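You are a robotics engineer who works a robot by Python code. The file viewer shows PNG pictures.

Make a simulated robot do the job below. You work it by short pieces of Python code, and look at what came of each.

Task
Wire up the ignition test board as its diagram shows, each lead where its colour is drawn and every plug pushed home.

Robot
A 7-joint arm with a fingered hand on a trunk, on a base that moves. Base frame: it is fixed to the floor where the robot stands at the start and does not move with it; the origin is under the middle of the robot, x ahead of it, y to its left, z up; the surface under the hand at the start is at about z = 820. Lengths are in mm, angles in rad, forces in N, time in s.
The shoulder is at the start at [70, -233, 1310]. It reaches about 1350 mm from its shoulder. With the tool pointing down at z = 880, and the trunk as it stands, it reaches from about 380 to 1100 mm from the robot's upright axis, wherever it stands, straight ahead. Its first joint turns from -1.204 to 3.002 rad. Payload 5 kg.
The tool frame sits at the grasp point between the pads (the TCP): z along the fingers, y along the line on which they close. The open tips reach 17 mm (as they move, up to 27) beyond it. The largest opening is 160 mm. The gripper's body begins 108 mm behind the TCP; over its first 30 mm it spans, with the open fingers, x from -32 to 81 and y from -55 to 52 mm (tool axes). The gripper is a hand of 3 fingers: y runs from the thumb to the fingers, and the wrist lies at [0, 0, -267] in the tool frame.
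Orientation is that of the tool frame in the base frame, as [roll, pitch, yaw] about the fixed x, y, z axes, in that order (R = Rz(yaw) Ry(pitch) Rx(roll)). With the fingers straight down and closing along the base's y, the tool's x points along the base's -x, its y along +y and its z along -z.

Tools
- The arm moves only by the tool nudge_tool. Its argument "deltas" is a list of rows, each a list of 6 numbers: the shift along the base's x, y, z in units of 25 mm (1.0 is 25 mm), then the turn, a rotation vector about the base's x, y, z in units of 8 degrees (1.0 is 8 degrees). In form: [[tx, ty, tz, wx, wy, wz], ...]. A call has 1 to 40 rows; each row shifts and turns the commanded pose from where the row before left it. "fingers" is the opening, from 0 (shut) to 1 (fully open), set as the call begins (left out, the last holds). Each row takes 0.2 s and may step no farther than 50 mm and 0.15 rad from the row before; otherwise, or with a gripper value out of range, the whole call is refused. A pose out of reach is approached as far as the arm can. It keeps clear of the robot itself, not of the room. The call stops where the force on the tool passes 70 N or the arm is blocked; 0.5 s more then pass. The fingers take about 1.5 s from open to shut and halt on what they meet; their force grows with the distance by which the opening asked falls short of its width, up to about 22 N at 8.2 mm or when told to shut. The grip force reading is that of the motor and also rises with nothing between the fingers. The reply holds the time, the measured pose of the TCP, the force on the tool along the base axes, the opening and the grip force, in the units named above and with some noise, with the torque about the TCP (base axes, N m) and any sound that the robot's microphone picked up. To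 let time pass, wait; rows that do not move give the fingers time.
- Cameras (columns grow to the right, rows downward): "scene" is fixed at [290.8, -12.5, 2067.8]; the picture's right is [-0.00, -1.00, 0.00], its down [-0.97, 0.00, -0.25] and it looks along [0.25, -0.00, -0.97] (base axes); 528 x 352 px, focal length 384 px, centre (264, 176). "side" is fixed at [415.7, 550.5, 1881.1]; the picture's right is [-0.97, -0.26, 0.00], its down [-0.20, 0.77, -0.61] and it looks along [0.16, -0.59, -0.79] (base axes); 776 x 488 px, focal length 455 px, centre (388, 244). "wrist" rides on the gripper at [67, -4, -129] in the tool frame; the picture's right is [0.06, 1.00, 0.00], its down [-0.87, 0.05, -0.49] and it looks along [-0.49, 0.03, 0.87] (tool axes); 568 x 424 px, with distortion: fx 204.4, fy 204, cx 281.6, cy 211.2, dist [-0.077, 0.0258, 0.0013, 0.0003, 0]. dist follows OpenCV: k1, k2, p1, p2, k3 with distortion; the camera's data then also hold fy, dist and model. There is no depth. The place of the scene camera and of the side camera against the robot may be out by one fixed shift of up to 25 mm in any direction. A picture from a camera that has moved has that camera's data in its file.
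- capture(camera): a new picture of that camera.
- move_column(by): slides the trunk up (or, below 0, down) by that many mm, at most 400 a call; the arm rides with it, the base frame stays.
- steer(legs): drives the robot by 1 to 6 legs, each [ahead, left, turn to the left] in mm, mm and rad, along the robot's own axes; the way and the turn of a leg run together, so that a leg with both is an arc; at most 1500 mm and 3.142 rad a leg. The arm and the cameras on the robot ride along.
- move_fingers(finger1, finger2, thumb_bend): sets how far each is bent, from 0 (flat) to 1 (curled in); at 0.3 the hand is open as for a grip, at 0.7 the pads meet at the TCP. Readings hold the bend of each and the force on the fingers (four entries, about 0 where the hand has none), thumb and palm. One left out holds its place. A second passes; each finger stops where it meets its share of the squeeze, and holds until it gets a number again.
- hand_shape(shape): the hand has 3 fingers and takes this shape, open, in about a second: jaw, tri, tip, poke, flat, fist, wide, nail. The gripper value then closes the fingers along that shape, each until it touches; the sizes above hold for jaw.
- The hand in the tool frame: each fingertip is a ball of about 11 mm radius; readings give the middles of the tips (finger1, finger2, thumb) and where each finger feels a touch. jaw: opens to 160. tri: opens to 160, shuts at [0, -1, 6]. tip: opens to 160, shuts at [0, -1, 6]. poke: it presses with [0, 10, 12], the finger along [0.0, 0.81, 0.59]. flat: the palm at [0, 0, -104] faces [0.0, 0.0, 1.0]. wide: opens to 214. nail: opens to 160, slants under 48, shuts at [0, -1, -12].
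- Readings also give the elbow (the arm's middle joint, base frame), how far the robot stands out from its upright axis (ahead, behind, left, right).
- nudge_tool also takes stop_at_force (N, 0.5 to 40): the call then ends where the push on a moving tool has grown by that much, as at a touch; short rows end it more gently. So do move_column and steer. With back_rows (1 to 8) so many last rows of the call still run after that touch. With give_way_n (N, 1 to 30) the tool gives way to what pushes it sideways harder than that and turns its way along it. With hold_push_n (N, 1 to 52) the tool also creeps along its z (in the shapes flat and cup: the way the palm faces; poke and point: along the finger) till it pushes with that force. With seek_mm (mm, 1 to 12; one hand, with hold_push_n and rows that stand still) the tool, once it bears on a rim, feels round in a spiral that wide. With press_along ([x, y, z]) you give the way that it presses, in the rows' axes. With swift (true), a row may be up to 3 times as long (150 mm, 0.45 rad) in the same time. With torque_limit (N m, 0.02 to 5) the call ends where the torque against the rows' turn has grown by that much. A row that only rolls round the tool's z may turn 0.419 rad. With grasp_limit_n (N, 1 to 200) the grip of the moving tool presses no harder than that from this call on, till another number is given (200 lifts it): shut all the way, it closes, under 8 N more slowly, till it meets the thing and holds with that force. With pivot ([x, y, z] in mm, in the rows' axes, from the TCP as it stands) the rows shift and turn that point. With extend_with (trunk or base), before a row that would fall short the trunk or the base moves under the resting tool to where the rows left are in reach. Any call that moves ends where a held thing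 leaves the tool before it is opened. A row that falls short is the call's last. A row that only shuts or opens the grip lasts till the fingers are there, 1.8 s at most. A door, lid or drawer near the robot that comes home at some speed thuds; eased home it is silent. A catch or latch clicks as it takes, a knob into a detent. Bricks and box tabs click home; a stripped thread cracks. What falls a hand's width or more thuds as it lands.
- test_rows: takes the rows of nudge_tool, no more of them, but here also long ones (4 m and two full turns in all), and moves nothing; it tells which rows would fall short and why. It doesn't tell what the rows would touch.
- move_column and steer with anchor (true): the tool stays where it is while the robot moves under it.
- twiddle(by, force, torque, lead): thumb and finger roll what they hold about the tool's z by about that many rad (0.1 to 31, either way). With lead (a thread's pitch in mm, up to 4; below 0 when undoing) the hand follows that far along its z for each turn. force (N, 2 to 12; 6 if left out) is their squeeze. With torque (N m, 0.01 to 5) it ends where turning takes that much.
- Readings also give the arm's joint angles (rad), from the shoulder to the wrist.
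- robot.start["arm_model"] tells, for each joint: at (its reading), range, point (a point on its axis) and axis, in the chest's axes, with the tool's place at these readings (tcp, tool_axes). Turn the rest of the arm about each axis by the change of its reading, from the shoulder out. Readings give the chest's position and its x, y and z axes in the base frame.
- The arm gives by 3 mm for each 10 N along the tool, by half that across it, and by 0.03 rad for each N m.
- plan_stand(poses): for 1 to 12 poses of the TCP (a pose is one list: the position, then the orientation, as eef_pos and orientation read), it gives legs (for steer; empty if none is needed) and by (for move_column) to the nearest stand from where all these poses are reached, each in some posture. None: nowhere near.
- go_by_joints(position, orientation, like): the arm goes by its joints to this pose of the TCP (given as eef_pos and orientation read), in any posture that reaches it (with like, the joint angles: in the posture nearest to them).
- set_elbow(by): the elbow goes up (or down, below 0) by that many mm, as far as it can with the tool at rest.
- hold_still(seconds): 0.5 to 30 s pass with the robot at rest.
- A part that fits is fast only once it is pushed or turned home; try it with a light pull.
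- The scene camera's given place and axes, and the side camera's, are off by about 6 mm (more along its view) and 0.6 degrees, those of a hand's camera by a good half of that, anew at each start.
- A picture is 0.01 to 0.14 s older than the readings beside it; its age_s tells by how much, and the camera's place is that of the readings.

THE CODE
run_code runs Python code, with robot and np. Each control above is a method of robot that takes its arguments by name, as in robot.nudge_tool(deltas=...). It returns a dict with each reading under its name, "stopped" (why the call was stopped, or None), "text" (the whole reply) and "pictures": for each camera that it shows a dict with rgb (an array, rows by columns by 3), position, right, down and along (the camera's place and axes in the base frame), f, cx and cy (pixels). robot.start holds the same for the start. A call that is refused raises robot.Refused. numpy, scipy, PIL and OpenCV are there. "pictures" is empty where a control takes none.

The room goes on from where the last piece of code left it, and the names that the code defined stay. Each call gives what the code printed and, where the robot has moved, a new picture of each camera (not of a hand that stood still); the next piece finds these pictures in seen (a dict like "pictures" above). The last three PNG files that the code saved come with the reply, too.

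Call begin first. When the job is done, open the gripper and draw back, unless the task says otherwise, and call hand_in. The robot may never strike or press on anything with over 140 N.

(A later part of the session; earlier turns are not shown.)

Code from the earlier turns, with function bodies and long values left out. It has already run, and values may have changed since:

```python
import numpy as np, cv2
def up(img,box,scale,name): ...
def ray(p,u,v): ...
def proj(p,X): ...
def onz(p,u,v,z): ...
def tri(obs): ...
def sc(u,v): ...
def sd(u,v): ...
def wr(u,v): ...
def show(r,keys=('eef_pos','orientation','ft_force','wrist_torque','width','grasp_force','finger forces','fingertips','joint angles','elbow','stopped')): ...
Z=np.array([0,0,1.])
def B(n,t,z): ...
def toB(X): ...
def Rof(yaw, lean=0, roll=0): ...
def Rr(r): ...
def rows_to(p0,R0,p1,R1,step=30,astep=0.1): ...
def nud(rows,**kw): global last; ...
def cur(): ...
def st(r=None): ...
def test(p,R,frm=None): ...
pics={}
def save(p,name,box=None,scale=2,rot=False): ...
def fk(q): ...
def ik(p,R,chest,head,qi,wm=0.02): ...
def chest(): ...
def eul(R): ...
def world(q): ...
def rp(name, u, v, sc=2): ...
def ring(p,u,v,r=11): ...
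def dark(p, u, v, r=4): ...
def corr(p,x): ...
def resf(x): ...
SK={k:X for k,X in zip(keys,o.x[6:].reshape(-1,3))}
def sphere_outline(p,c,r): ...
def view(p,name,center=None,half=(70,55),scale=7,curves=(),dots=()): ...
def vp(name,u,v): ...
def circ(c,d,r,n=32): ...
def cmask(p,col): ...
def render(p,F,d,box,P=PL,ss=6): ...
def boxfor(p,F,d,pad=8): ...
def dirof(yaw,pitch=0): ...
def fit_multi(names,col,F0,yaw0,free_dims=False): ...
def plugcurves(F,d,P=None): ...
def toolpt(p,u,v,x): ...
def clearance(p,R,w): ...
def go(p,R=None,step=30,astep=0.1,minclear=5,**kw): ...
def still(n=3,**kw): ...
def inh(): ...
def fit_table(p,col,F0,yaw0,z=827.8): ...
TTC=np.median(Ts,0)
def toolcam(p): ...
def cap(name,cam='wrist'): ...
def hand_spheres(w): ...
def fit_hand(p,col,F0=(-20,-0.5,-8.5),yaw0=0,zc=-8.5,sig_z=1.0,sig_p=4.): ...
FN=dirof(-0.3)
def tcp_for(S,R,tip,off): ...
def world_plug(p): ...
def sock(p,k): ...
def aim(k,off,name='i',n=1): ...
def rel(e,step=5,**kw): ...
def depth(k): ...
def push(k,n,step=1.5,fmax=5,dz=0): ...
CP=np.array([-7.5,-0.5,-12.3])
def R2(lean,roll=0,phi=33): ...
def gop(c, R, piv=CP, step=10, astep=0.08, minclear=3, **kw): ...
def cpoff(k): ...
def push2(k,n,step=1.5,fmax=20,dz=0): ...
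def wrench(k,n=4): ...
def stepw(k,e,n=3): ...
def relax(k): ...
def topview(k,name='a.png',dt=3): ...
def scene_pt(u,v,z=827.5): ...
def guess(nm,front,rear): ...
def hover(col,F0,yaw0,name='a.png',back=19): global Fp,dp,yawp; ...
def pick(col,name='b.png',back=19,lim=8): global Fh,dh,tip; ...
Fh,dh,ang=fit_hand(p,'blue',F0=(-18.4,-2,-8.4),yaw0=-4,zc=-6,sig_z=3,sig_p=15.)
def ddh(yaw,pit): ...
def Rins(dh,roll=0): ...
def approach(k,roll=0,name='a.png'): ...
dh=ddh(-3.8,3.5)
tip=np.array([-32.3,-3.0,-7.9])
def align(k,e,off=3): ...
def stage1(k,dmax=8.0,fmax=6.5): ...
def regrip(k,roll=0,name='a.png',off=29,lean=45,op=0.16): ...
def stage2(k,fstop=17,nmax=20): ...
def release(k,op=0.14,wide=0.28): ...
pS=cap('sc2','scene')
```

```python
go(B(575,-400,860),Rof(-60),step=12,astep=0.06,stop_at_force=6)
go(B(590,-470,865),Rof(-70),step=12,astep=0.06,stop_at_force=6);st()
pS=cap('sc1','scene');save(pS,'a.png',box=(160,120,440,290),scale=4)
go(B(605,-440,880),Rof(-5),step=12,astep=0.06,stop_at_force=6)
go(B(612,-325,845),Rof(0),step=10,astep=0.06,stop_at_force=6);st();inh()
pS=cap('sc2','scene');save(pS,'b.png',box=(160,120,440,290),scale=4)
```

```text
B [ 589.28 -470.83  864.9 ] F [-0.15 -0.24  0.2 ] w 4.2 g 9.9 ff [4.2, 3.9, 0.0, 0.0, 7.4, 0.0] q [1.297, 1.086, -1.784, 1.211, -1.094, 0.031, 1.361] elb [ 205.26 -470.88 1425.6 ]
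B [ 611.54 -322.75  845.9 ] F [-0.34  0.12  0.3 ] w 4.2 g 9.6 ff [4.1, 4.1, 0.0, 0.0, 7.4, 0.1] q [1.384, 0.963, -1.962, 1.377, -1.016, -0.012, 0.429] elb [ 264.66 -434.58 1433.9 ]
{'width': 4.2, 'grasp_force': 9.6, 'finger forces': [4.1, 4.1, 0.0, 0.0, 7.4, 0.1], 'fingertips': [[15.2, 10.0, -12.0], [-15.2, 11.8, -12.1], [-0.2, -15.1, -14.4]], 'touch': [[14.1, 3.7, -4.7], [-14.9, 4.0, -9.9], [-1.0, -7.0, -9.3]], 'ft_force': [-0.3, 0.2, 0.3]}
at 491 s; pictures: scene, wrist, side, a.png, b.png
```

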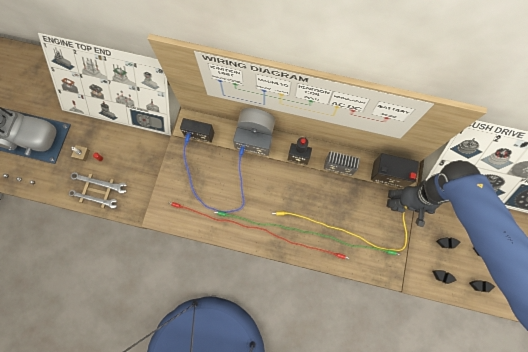

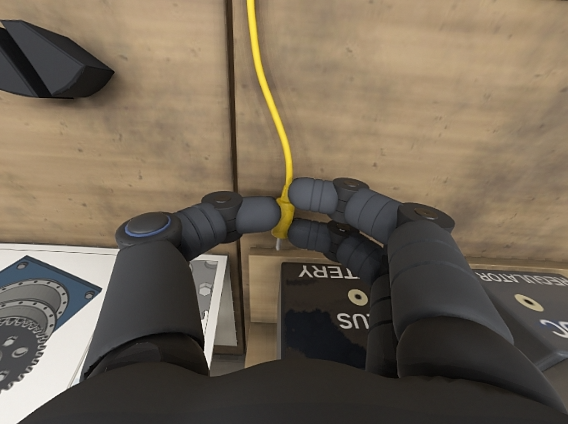

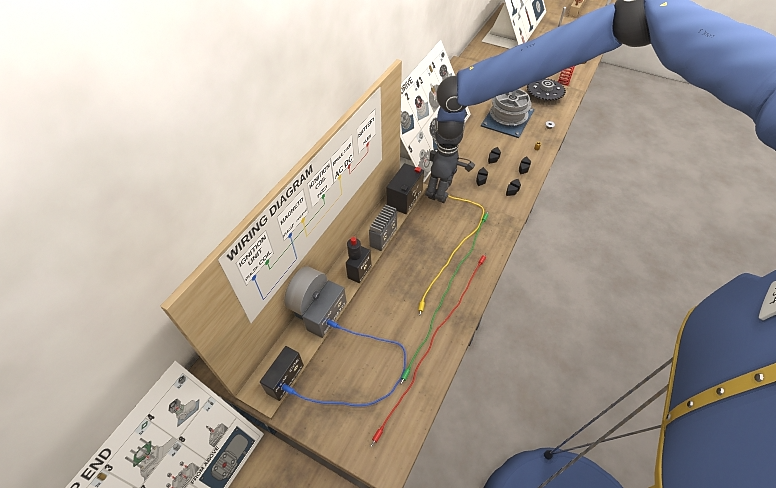

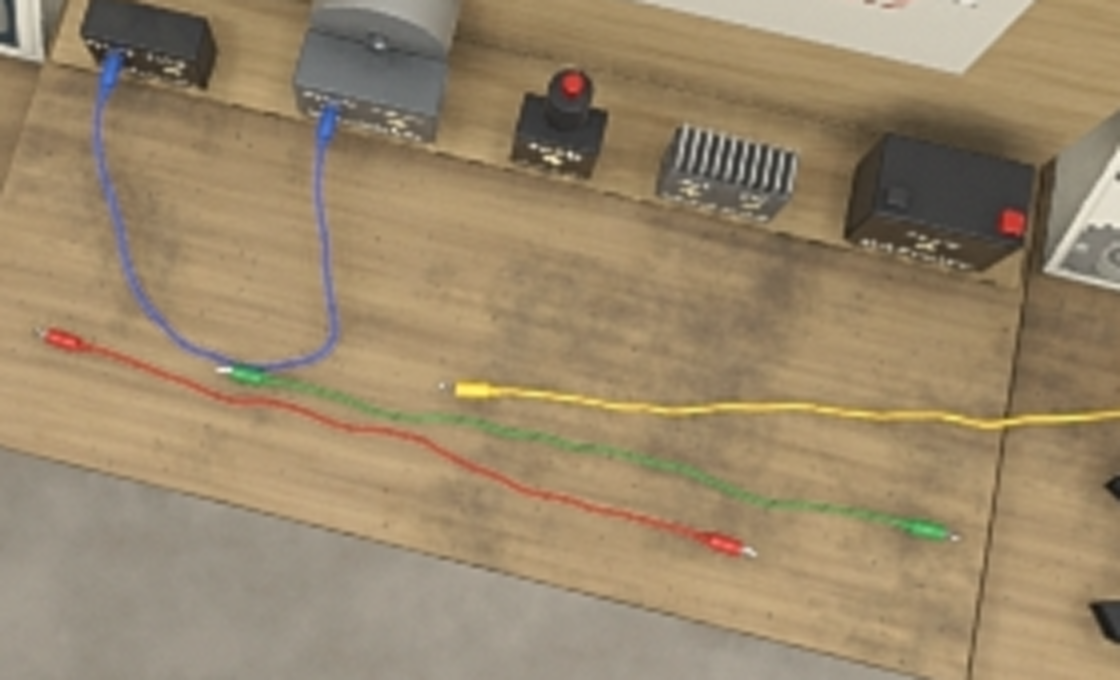

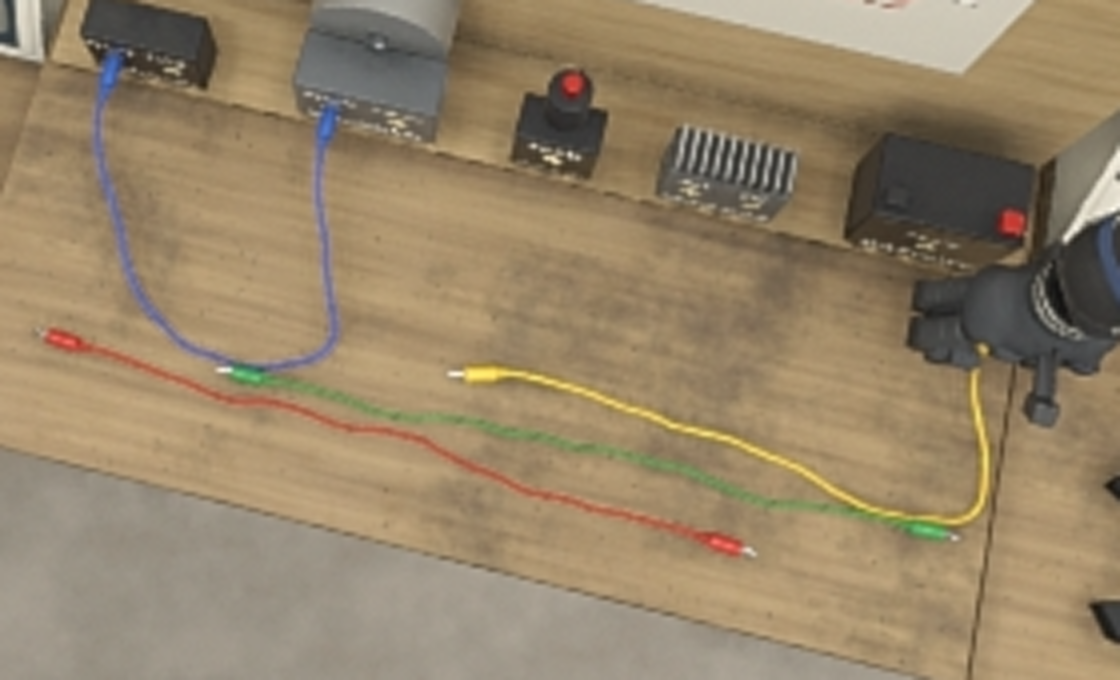

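```python
go(B(605,-300,829),Rof(0),step=6,stop_at_force=4);st()
nud([[0,0,-1.5/25,0,0,0]]*9,stop_at_force=3);st();rel(1.0*Z)
still(6,fingers=0.16)
p=cap('yr');view(p,'b.png',center=(288,200))
rel(70*Z,step=12);st()
go(B(550,-150,960),Rof(10));go(B(500,55,930),Rof(100));still(2)
p=cap('y5');save(p,'a.png',rot=True);st()
```

```text
B [ 605.78 -299.96  829.1 ] F [ 1.74 -0.81 -0.6 ] w 4.2 g 9.3 ff [4.0, 4.0, 0.0, 0.0, 7.4, 0.1] q [1.379, 0.946, -1.986, 1.401, -0.99, -0.026, 0.471] elb [ 269.98 -428.14 1430.5 ]
STOPPED: stopped in row 8: the force on the tool changed by as much as was asked; the commanded pose now lies on the row's line, as far along as the tool got
B [ 604.62 -302.82  820.9 ] F [-0.1  -0.44  0.9 ] w 4.4 g 10.5 ff [4.4, 4.4, 0.0, 0.0, 8.1, 0.1] q [1.367, 0.941, -1.984, 1.391, -0.981, -0.028, 0.466] elb [ 270.02 -425.76 1425.  ]
B [ 604.65 -302.09  892.8 ] F [0.17 0.56 0.  ] w 24.9 g 0.0 ff [0.0, 0.0, 0.0, 0.0, 0.0, 0.0] q [1.449, 0.995, -1.944, 1.482, -1.089, -0.033, 0.489] elb [ 257.33 -446.76 1456.5 ]
B [500.48  58.5  930.5 ] F [ 0.11  0.15 -0.26] w 24.9 g 0.0 ff [0.1, 0.1, 0.0, 0.0, 0.0, 0.0] q [1.539, 0.648, -2.03, 1.946, -1.14, -0.197, -0.496] elb [ 390.04 -304.59 1478.7 ]
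at 508 s; pictures: scene, wrist, side, b.png, a.png
```

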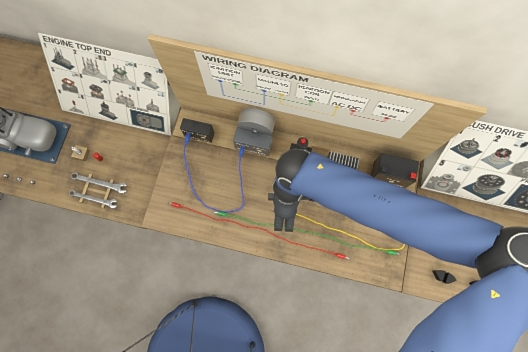

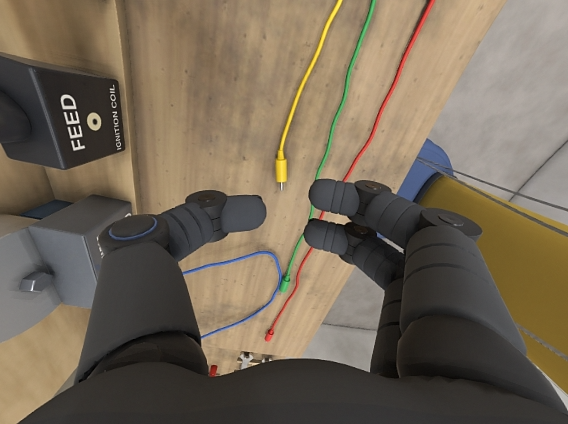

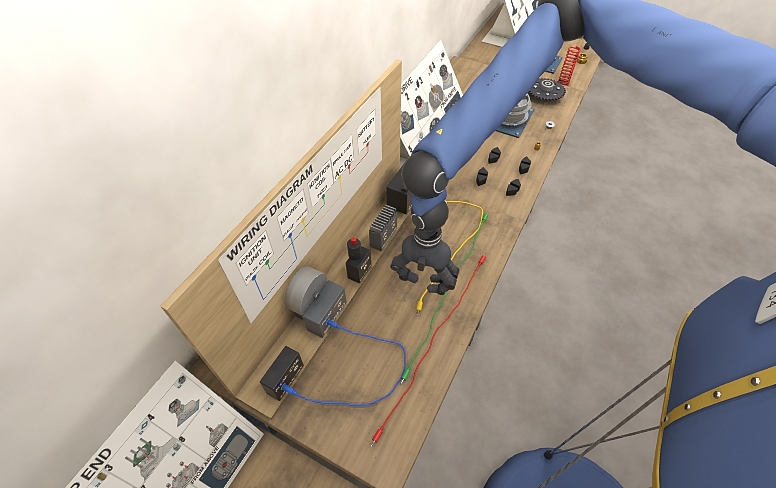

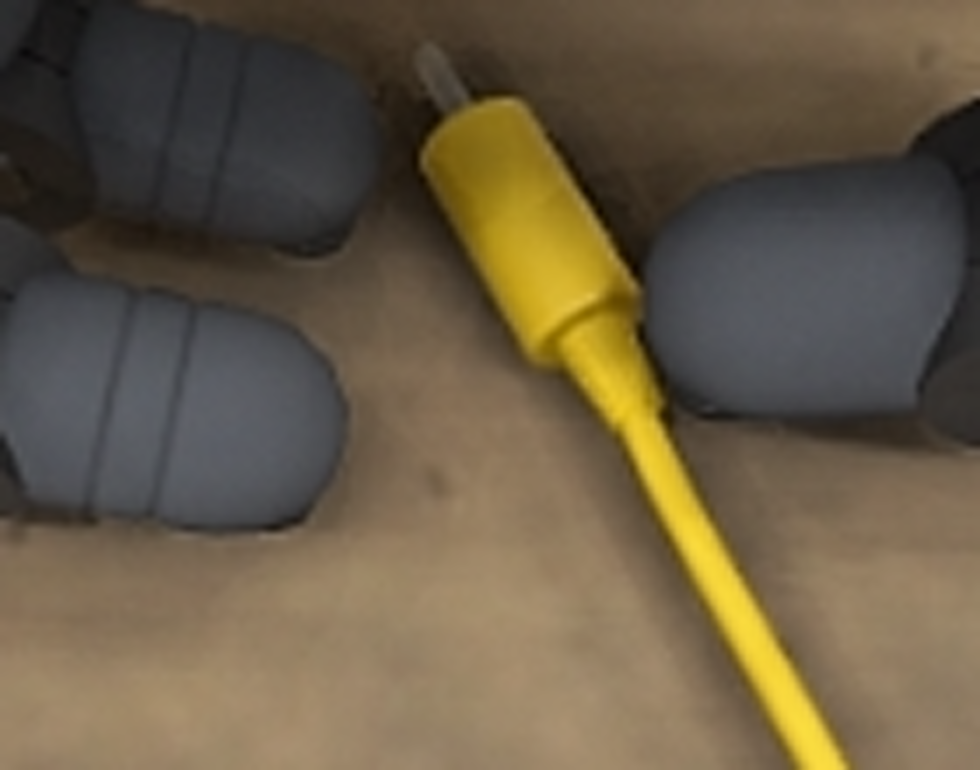

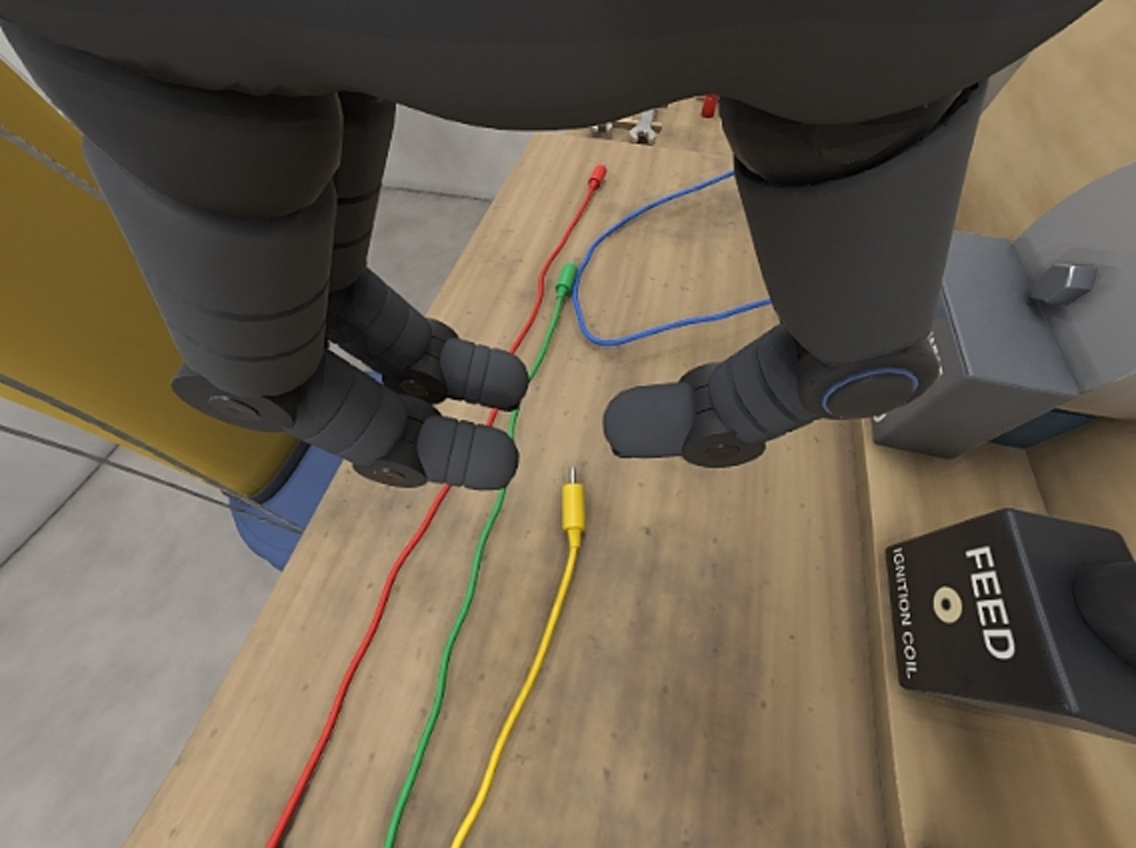

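```python
F0,y0=guess('y5',(573,484),(574,530))
hover('yellow',F0,y0,back=19.5)
pick('yellow',lim=10,back=19.5)
```

```text
far [499.01  78.27 827.8 ] 103.00978752163769
near [497.3   77.53 827.8 ] 103.96119290398715
B [502.17  60.04 847.5 ] F [ 0.13 -0.17  0.22] w 24.9 g 0.0 ff [0.0, 0.0, 0.0, 0.1, 0.1, 0.0] q [1.45, 0.614, -2.08, 1.847, -1.028, -0.248, -0.613] elb [ 397.8  -288.29 1430.4 ]
B [503.18  58.43 827.5 ] F [ 0.27 -0.24  0.1 ] w 24.9 g 0.1 ff [0.0, 0.0, 0.0, 0.0, 0.0, 0.0] q [1.426, 0.602, -2.089, 1.817, -1.012, -0.258, -0.651] elb [ 398.87 -282.98 1415.2 ]
STOPPED: stopped in row 8: the force on the tool changed by as much as was asked; the commanded pose now lies on the row's line, as far along as the tool got
B [501.84  58.42 818.9 ] F [ 0.22 -0.46  1.9 ] w 25.2 g 0.0 ff [0.2, 0.7, 0.1, 0.0, 0.7, 0.0] q [1.414, 0.602, -2.091, 1.805, -1.004, -0.264, -0.661] elb [ 396.94 -280.57 1409.6 ]
{'width': 6.6, 'grasp_force': 6.1, 'finger forces': [2.4, 3.2, 0.1, 0.0, 5.4, 0.1], 'fingertips': [[15.5, 12.9, -13.1], [-14.8, 12.1, -11.9], [0.4, -16.1, -14.0]], 'touch': [[13.7, 6.4, -6.9], [-14.8, 5.4, -7.7], [-0.8, -8.8, -10.3]], 'ft_force': [0.1, -0.2, 3.1]}
{'width': 5.3, 'grasp_force': 9.9, 'finger forces': [2.9, 3.9, 0.1, 0.1, 7.8, 0.0], 'fingertips': [[15.2, 12.3, -11.6], [-14.8, 12.1, -11.9], [0.5, -14.9, -13.1]], 'touch': [[14.3, 3.9, -8.9], [-13.7, 4.5, -9.6], [-1.3, -6.1, -11.5]], 'ft_force': [-0.8, 0.1, -0.1]}
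[-21.83  -2.28  -8.44] (np.float64(-5.6), np.float64(-0.1)) tip [-35.76  -3.66  -8.42]
at 520 s; pictures: scene, wrist, side, a.png, b.png
```

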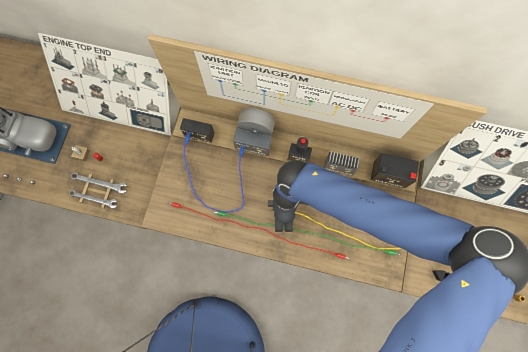

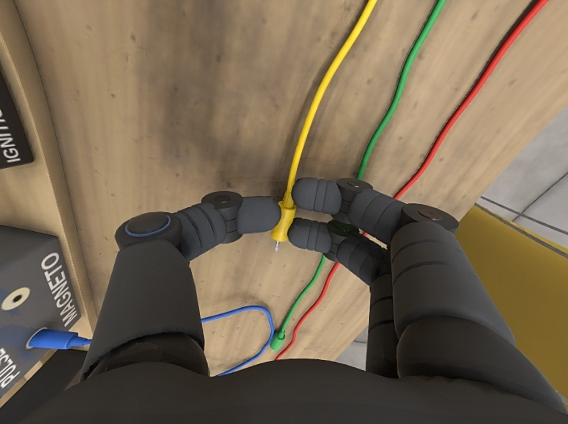

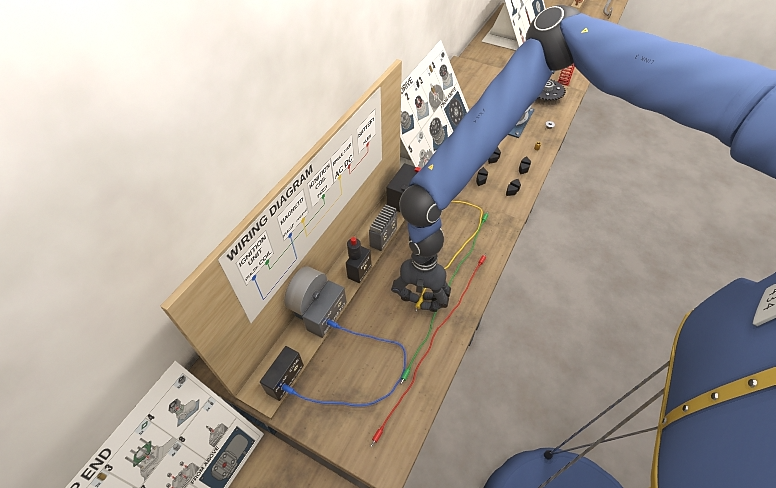

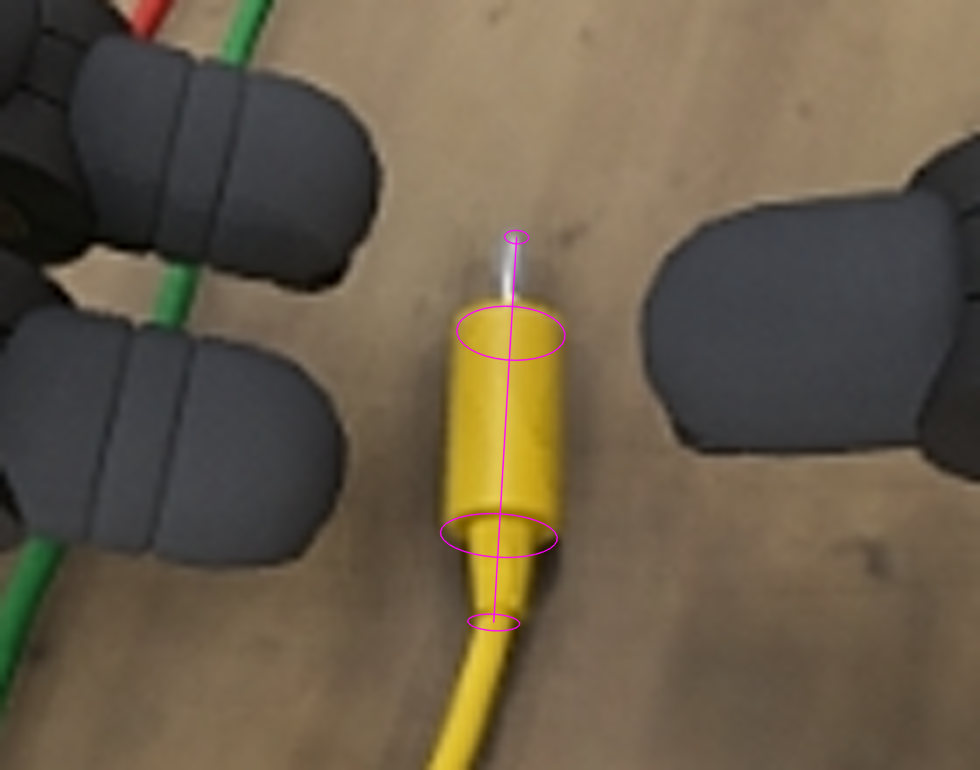

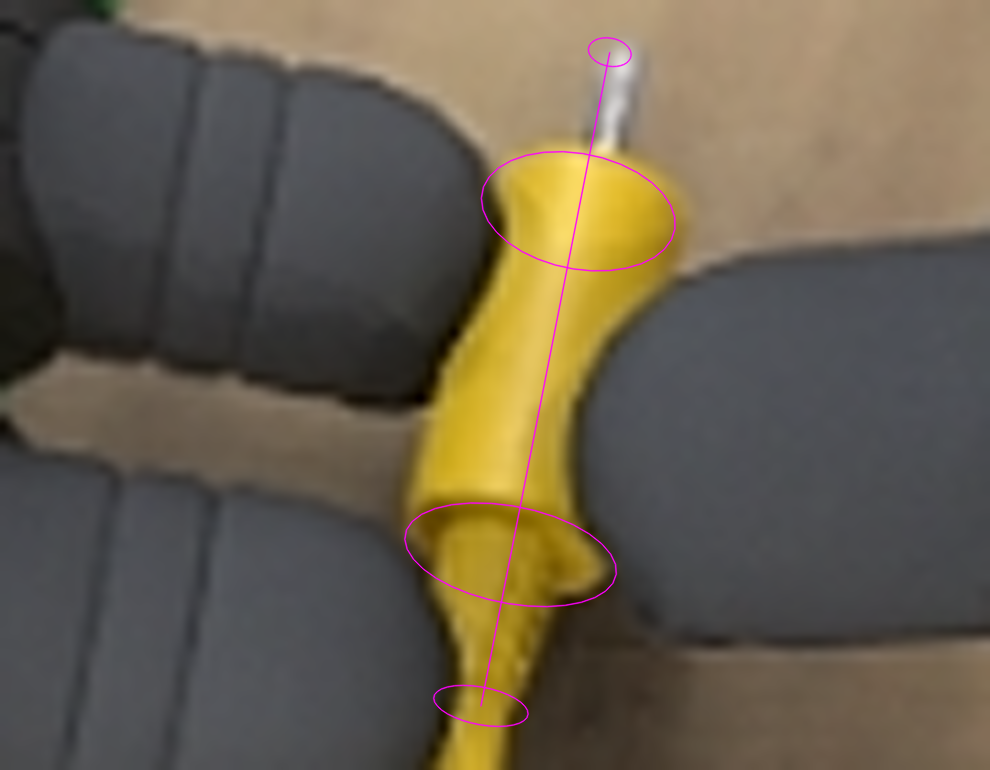

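```python
DONE=['IPULSE','MPULSE']
_clear=clearance
def clearance(p,R,w):
    best=_clear(p,R,w);S_=hand_spheres(w)
    S_=np.r_[S_,(S_[:14]+S_[1:15])[[0,1,5,6,10,11]]/2];C=p+S_[:,:3]@R.T
    for k in DONE:
        s_=np.clip((SK[k]-C)@FN,0,38);dd=np.linalg.norm(C-(SK[k]-s_[:,None]*FN),axis=1)-S_[:,3]-6.5
        if dd.min()<best[0]:best=(round(float(dd.min()),1),(k,int(dd.argmin())))
    return best
pics['yh']=pics['h2'];tip=tip+[0,-0.4,0]
for roll in(0,15,25,35):
    R=Rins(dh,roll);pp=SK['CHARGE']-0*FN-R@tip
    Rp=R2(48,roll,30)
    print(roll,clearance(pp,R,5),clearance(pp,R,28),clearance(SK['CHARGE']-45*FN-Rp@CP,Rp,26),clearance(SK['CHARGE']-30*FN-Rp@CP,Rp,26),clearance(SK['CHARGE']-21*FN-Rp@CP,Rp,22))
go(B(520,80,870),Rof(90),step=10)
go(B(570,140,885),Rof(30),step=12,astep=0.07)
R=Rins(dh,25);gop(SK['CHARGE']-30*FN,R,piv=tip,stop_at_force=5);still(2);st();inh()
p=cap('h3');view(toolcam(p),'a.png',center=(288,220),half=(45,35),scale=11,curves=plugcurves(Fh,dh))
```

```text
0 (-1.5, ('MPULSE', 6)) (-9.1, ('MPULSE', 6)) (6.8, ('MPULSE', 6)) (-4.7, ('MPULSE', 6)) (-6.8, ('MPULSE', 6))
15 (8.0, ('MPULSE', 6)) (4.6, ('MPULSE', 6)) (5.3, ('MPULSE', 6)) (-7.5, ('MPULSE', 6)) (-9.4, ('MPULSE', 6))
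25 (9.9, (1, 6)) (11.0, (1, 6)) (8.1, ('MPULSE', 6)) (-2.7, ('MPULSE', 6)) (-4.0, ('MPULSE', 6))
35 (6.8, (4, 15)) (6.8, (4, 15)) (13.0, ('MPULSE', 6)) (4.5, ('MPULSE', 6)) (2.8, ('MPULSE', 1))
B [608.61 183.26 863.1 ] F [-0.28  0.14  0.07] w 4.8 g 10.6 ff [2.9, 3.8, 0.0, 0.1, 7.7, 0.0] q [1.206, 0.632, -1.676, 1.604, -0.904, -0.037, 0.771] elb [ 366.68 -291.55 1329.6 ]
{'width': 4.8, 'grasp_force': 10.6, 'finger forces': [2.9, 3.8, 0.0, 0.1, 7.7, 0.0], 'fingertips': [[15.2, 12.3, -11.6], [-14.8, 12.1, -11.9], [0.5, -14.9, -13.1]], 'touch': [[13.6, 3.5, -7.6], [-14.2, 4.0, -9.1], [-0.7, -5.6, -10.4]], 'ft_force': [-0.7, 0.2, -0.4]}
at 529 s; pictures: scene, wrist, side, a.png
```

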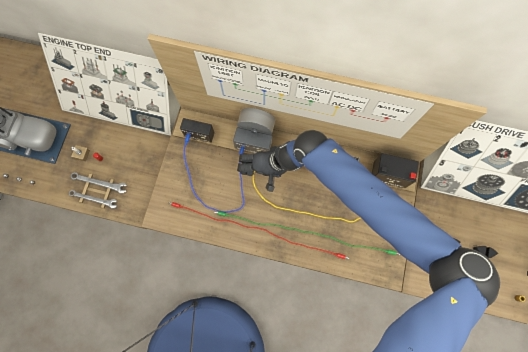

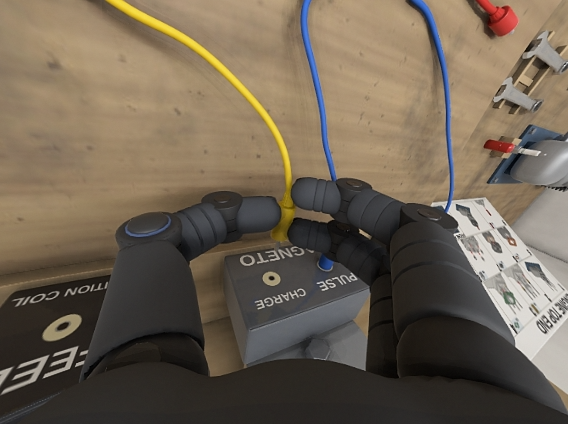

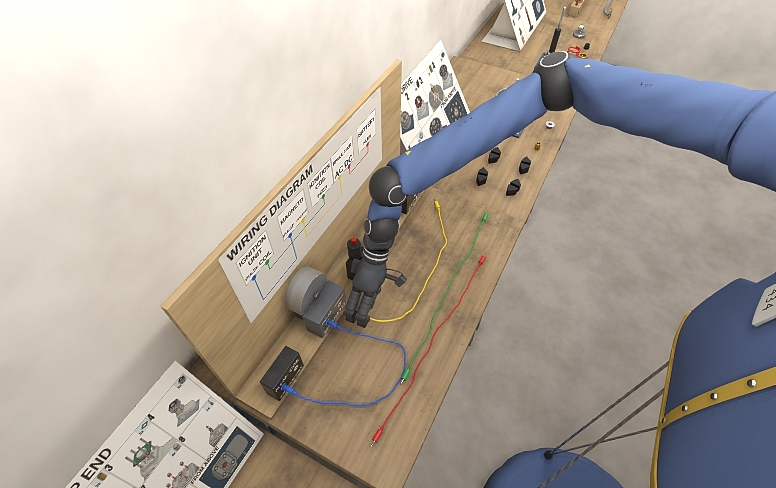

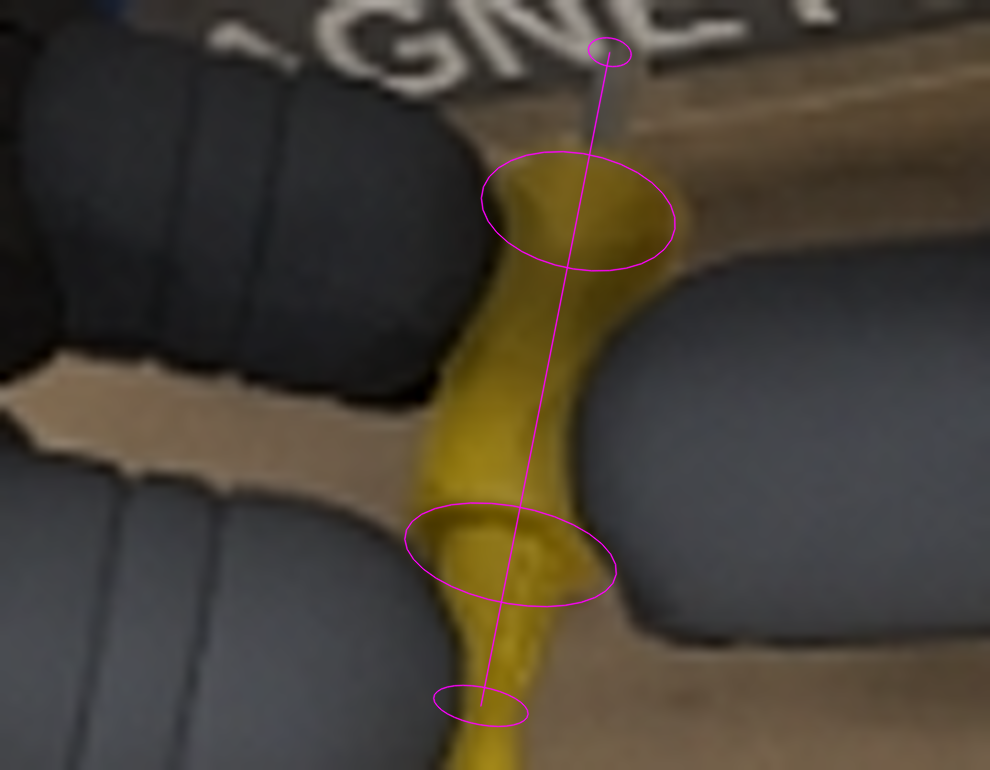

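```python
R=Rins(dh,25);print(clearance(SK['CHARGE']+10*FN-R@tip,R,5), [round(float(x),1) for x in (np.linalg.norm(toB(SK['CHARGE']+10*FN-R@tip+R@np.array([0,0,-140]))[:2]-[700,47]),)])
e=approach('CHARGE',25)
e=align('CHARGE',e)
stage1('CHARGE',dmax=8.3)
p=cap('m2');view(p,'b.png',center=(288,235),half=(45,35),scale=11,dots=[SK['CHARGE']])
```

```text
(-0.1, (1, 6)) [92.8]
sock [674.78 176.98 872.35] 7.43 48 move [13.69 -0.65  0.32]
sock [674.79 178.14 871.96] 7.44 43 move [ 0.99  0.19 -0.43]
B [634.1  182.57 865.4 ] F [-0.24 -0.02 -0.64] w 4.8 g 10.0 ff [3.0, 3.9, 0.0, 0.0, 7.7, 0.1] q [1.215, 0.609, -1.667, 1.543, -0.915, -0.007, 0.756] elb [ 372.27 -281.54 1332.8 ]
sock [674.79 178.49 871.26] 7.49 43 move [ 1.58 -0.36 -0.76]
sock [674.79 178.73 871.  ] 7.58 43 move [ 0.51  0.89 -0.54]
sock [674.79 178.22 873.84] 7.37 43 move [-2.32 -1.5   2.98]
sock [674.79 178.39 872.13] 7.49 44 move [ 1.19  0.97 -1.21]
sock [674.79 178.52 871.46] 7.53 44 move [ 0.38  0.18 -0.6 ]
depth -1.8 F [ 0.01 -0.29 -0.01] M [-11.  -3.  32.] [[13.5, 4.0, -7.8], [-14.0, 4.7, -9.3], [-0.6, -5.3, -9.5]]
depth -0.8 F [-0.05  0.25 -0.03] M [ 55.  -8. -10.] [[13.5, 4.0, -8.4], [-13.4, 4.2, -8.8], [-1.9, -6.0, -10.4]]
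depth 0.8 F [-0.23 -0.24  0.24] M [ 9. 13. 10.] [[14.5, 4.4, -7.9], [-13.8, 2.9, -8.9], [-1.1, -6.0, -10.7]]
depth 1.4 F [-1.01  0.2  -0.34] M [10. -4. 16.] [[14.1, 4.7, -7.9], [-14.2, 4.3, -9.1], [-0.9, -6.3, -10.3]]
depth 2.9 F [-0.39  0.46 -0.86] M [  8. -17.  14.] [[13.6, 4.2, -9.0], [-13.9, 5.0, -8.9], [-0.9, -5.5, -9.6]]
depth 3.0 F [-1.07  0.18 -0.28] M [-14.  14.  18.] [[13.9, 3.9, -7.8], [-14.7, 3.7, -9.0], [-0.6, -5.9, -10.5]]
depth 4.4 F [-2.73 -0.14 -0.4 ] M [  4. -24.  -3.] [[13.8, 3.6, -7.6], [-13.9, 4.7, -8.7], [-1.0, -6.2, -9.9]]
depth 6.2 F [-3.97 -0.42 -0.35] M [ 27.  11. -10.] [[13.5, 3.0, -8.1], [-13.4, 3.8, -8.7], [-1.4, -6.4, -9.8]]
depth 6.8 F [-2.95 -0.27 -0.16] M [  7.  20. -18.] [[14.2, 3.7, -7.5], [-13.8, 2.6, -9.1], [-1.6, -6.1, -9.4]]
depth 8.1 F [-2.97 -0.14  0.04] M [ -8.   9. -13.] [[14.8, 3.6, -7.2], [-12.9, 3.6, -8.0], [-0.6, -6.1, -8.7]]
depth 8.3 F [-2.84 -0.   -0.02] M [ 39. -13.  -8.] [[15.1, 4.4, -7.1], [-13.6, 4.7, -8.2], [-1.2, -6.1, -9.4]]
at 555 s; pictures: scene, wrist, side, a.png, b.png
```

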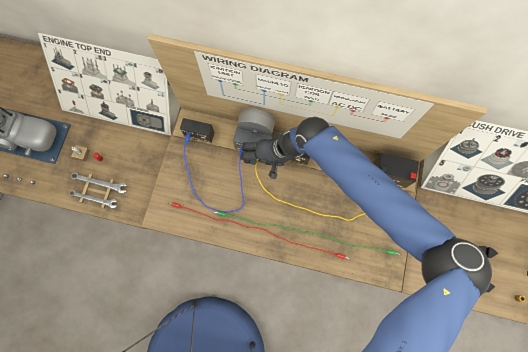

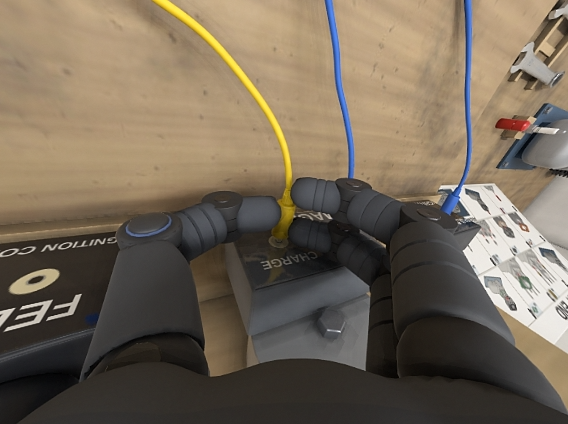

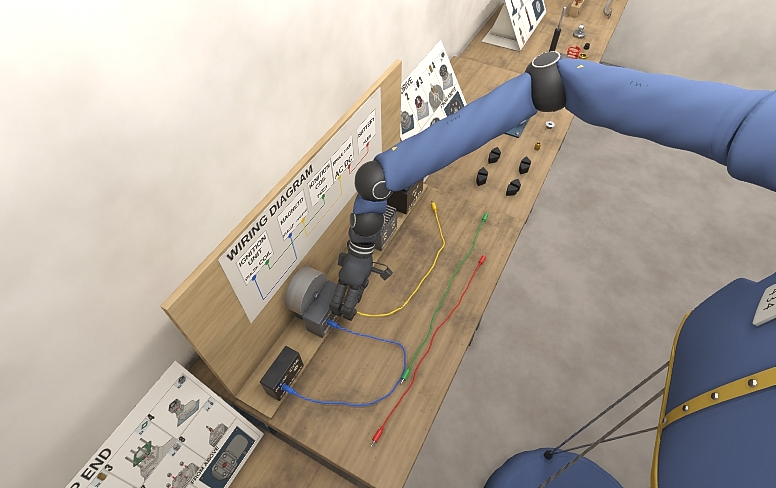

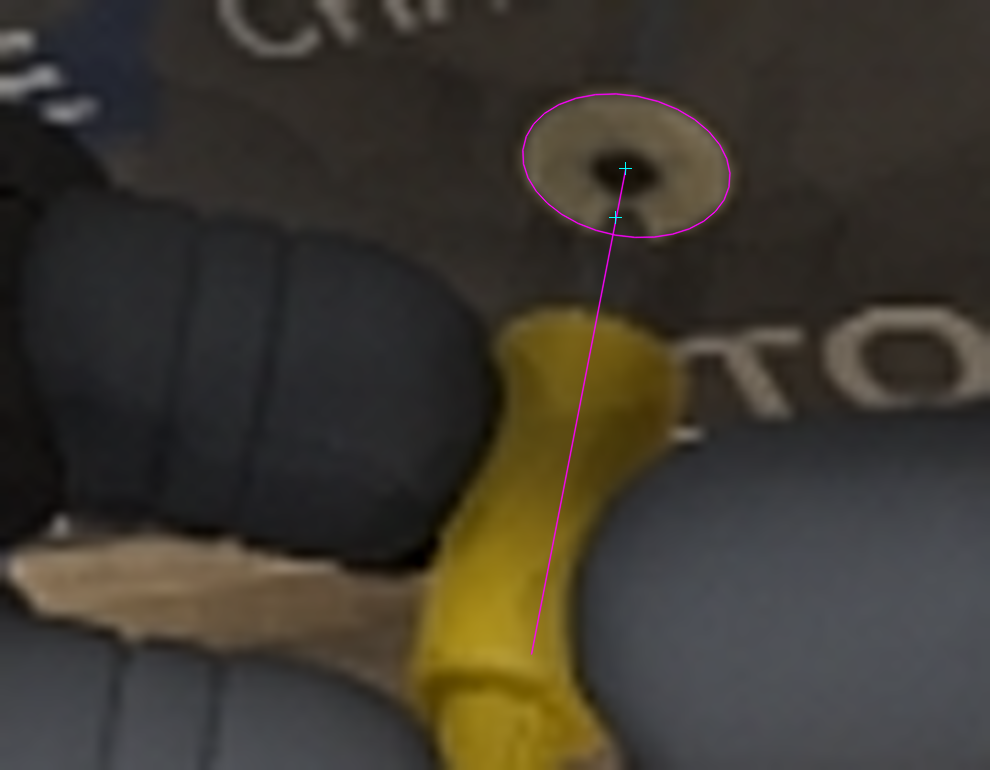

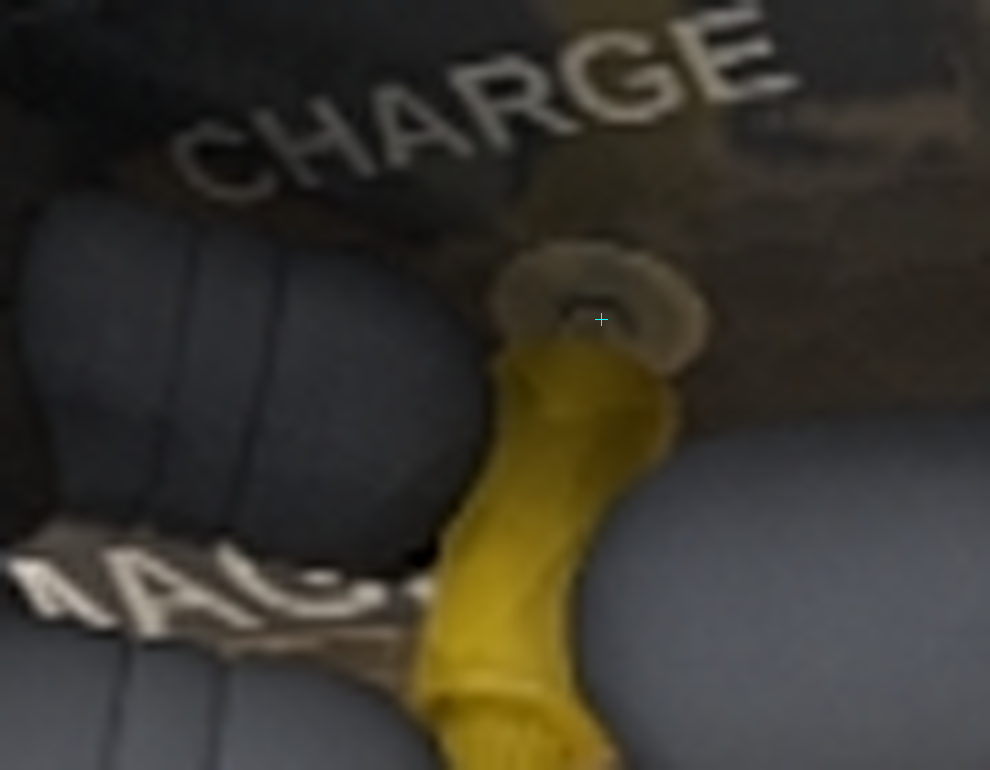

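```python
stage1('CHARGE',dmax=9.5,fmax=5)
for lean in(40,45,50):
  for roll in(35,40,45):
    Rp=R2(lean,roll,30)
    print(lean,roll,clearance(SK['CHARGE']-45*FN-Rp@CP,Rp,24),clearance(SK['CHARGE']-30*FN-Rp@CP,Rp,24),clearance(SK['CHARGE']-21*FN-Rp@CP,Rp,20),'cam',toB(SK['CHARGE']-30*FN+Rp@(TTC-CP)),'wrist',toB(SK['CHARGE']-30*FN+Rp@([0,0,-267]-CP)))
Rp=R2(45,40,30);print(test(SK['CHARGE']-45*FN-Rp@CP,Rp))
```

```text
depth 11.6 F [-3.3  -0.21  0.14] M [14.  9. -1.] [[12.2, 3.3, -4.0], [-13.4, 4.7, -7.1], [-3.9, -7.1, -5.3]]
40 35 (15.5, ('MPULSE', 21)) (7.3, ('MPULSE', 6)) (4.8, (1, 11)) cam [522.41 116.36 888.85] wrist [ 475.32   67.89 1025.91]
40 40 (16.0, (7, 11)) (8.3, (7, 11)) (3.8, (1, 11)) cam [522.4  115.09 883.25] wrist [ 475.25   54.87 1015.55]
40 45 (13.4, (7, 11)) (4.7, (7, 11)) (2.7, (1, 11)) cam [522.4  114.32 877.57] wrist [ 475.19   42.79 1004.09]
45 35 (14.0, ('MPULSE', 6)) (5.7, ('MPULSE', 6)) (4.7, ('MPULSE', 1)) cam [518.5  122.59 879.98] wrist [ 459.38   76.84 1013.26]
45 40 (16.9, ('MPULSE', 21)) (9.3, (7, 11)) (4.2, ('MPULSE', 1)) cam [518.5  122.08 874.96] wrist [ 459.32   64.88 1003.72]
45 45 (14.8, (7, 11)) (5.7, (7, 11)) (4.0, (1, 11)) cam [518.5  122.   869.91] wrist [459.26  53.8  993.17]
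50 35 (12.4, ('MPULSE', 6)) (4.1, ('MPULSE', 6)) (2.3, ('MPULSE', 1)) cam [515.55 128.99 870.86] wrist [444.86  86.54 999.51]
50 40 (15.3, ('MPULSE', 6)) (7.9, ('MPULSE', 6)) (1.3, ('MPULSE', 1)) cam [515.55 129.25 866.43] wrist [444.8   75.74 990.86]
50 45 (16.2, (7, 11)) (6.7, (7, 11)) (1.1, ('MPULSE', 1)) cam [515.56 129.88 862.04] wrist [444.75  65.74 981.3 ]
every row is in reach
fingertips at the last pose, as now bent (base frame): [[640.0, 39.0, 856.0], [658.0, 35.0, 879.0], [651.0, 11.0, 861.0]]
at 556 s; pictures: scene, wrist, side
```

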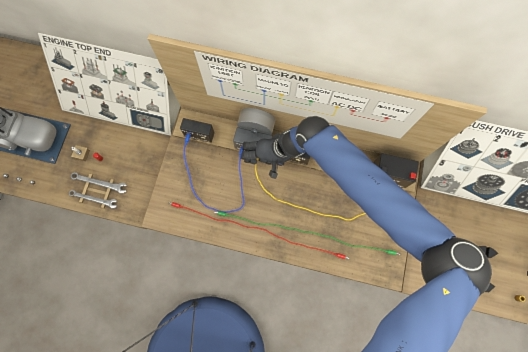

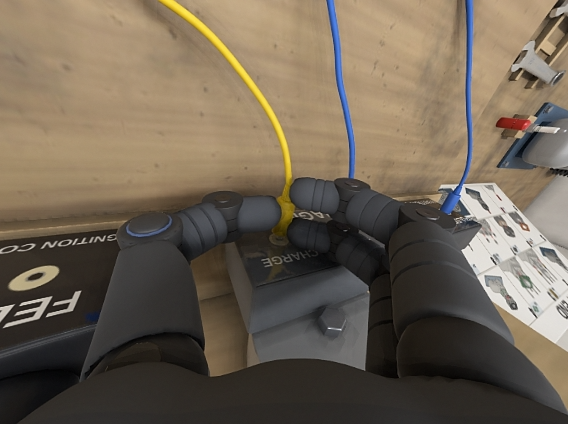

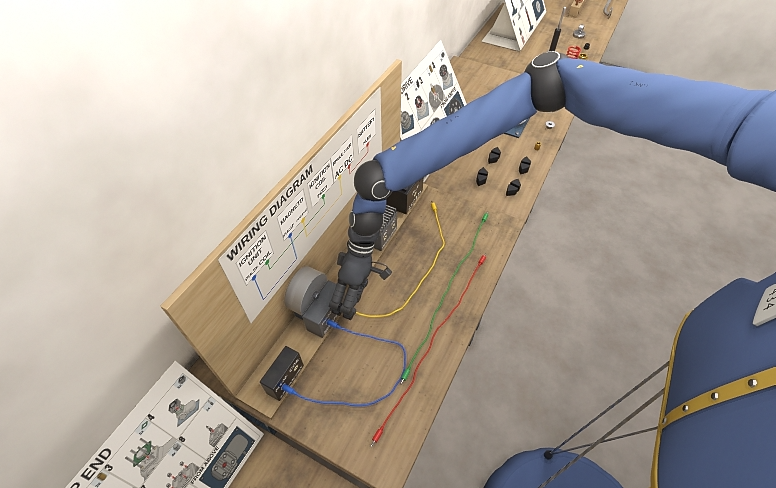

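```python
e=regrip('CHARGE',roll=40,off=29.5,op=0.15);print(toB(e))
view(pics['rg0'],'b.png',center=(288,225),half=(55,45),scale=9,curves=plugcurves(SK['CHARGE']-6*FN,FN))
```

```text
B [650.21 182.79 864.4 ] F [-0.11  0.19  0.2 ] w 25.6 g 0.1 ff [0.1, 0.0, 0.0, 0.1, 0.0, 0.0] q [1.225, 0.592, -1.676, 1.503, -0.911, 0.016, 0.742] elb [ 380.24 -274.97 1333.9 ]
sock [ 0.    0.3  -1.29] 8.44 16 cp [-29.32   1.04   0.89]
B [649.4  186.51 859.7 ] F [-0.2  -0.24 -0.21] w 24.5 g 0.1 ff [0.1, 0.1, 0.0, 0.0, 0.0, 0.0] q [0.935, 0.759, -1.765, 1.799, 0.202, -0.564, -0.03] elb [ 266.47 -352.11 1242.2 ]
[-0.18 -0.89 -0.89]
at 565 s; pictures: scene, wrist, side, a.png, b.png
```

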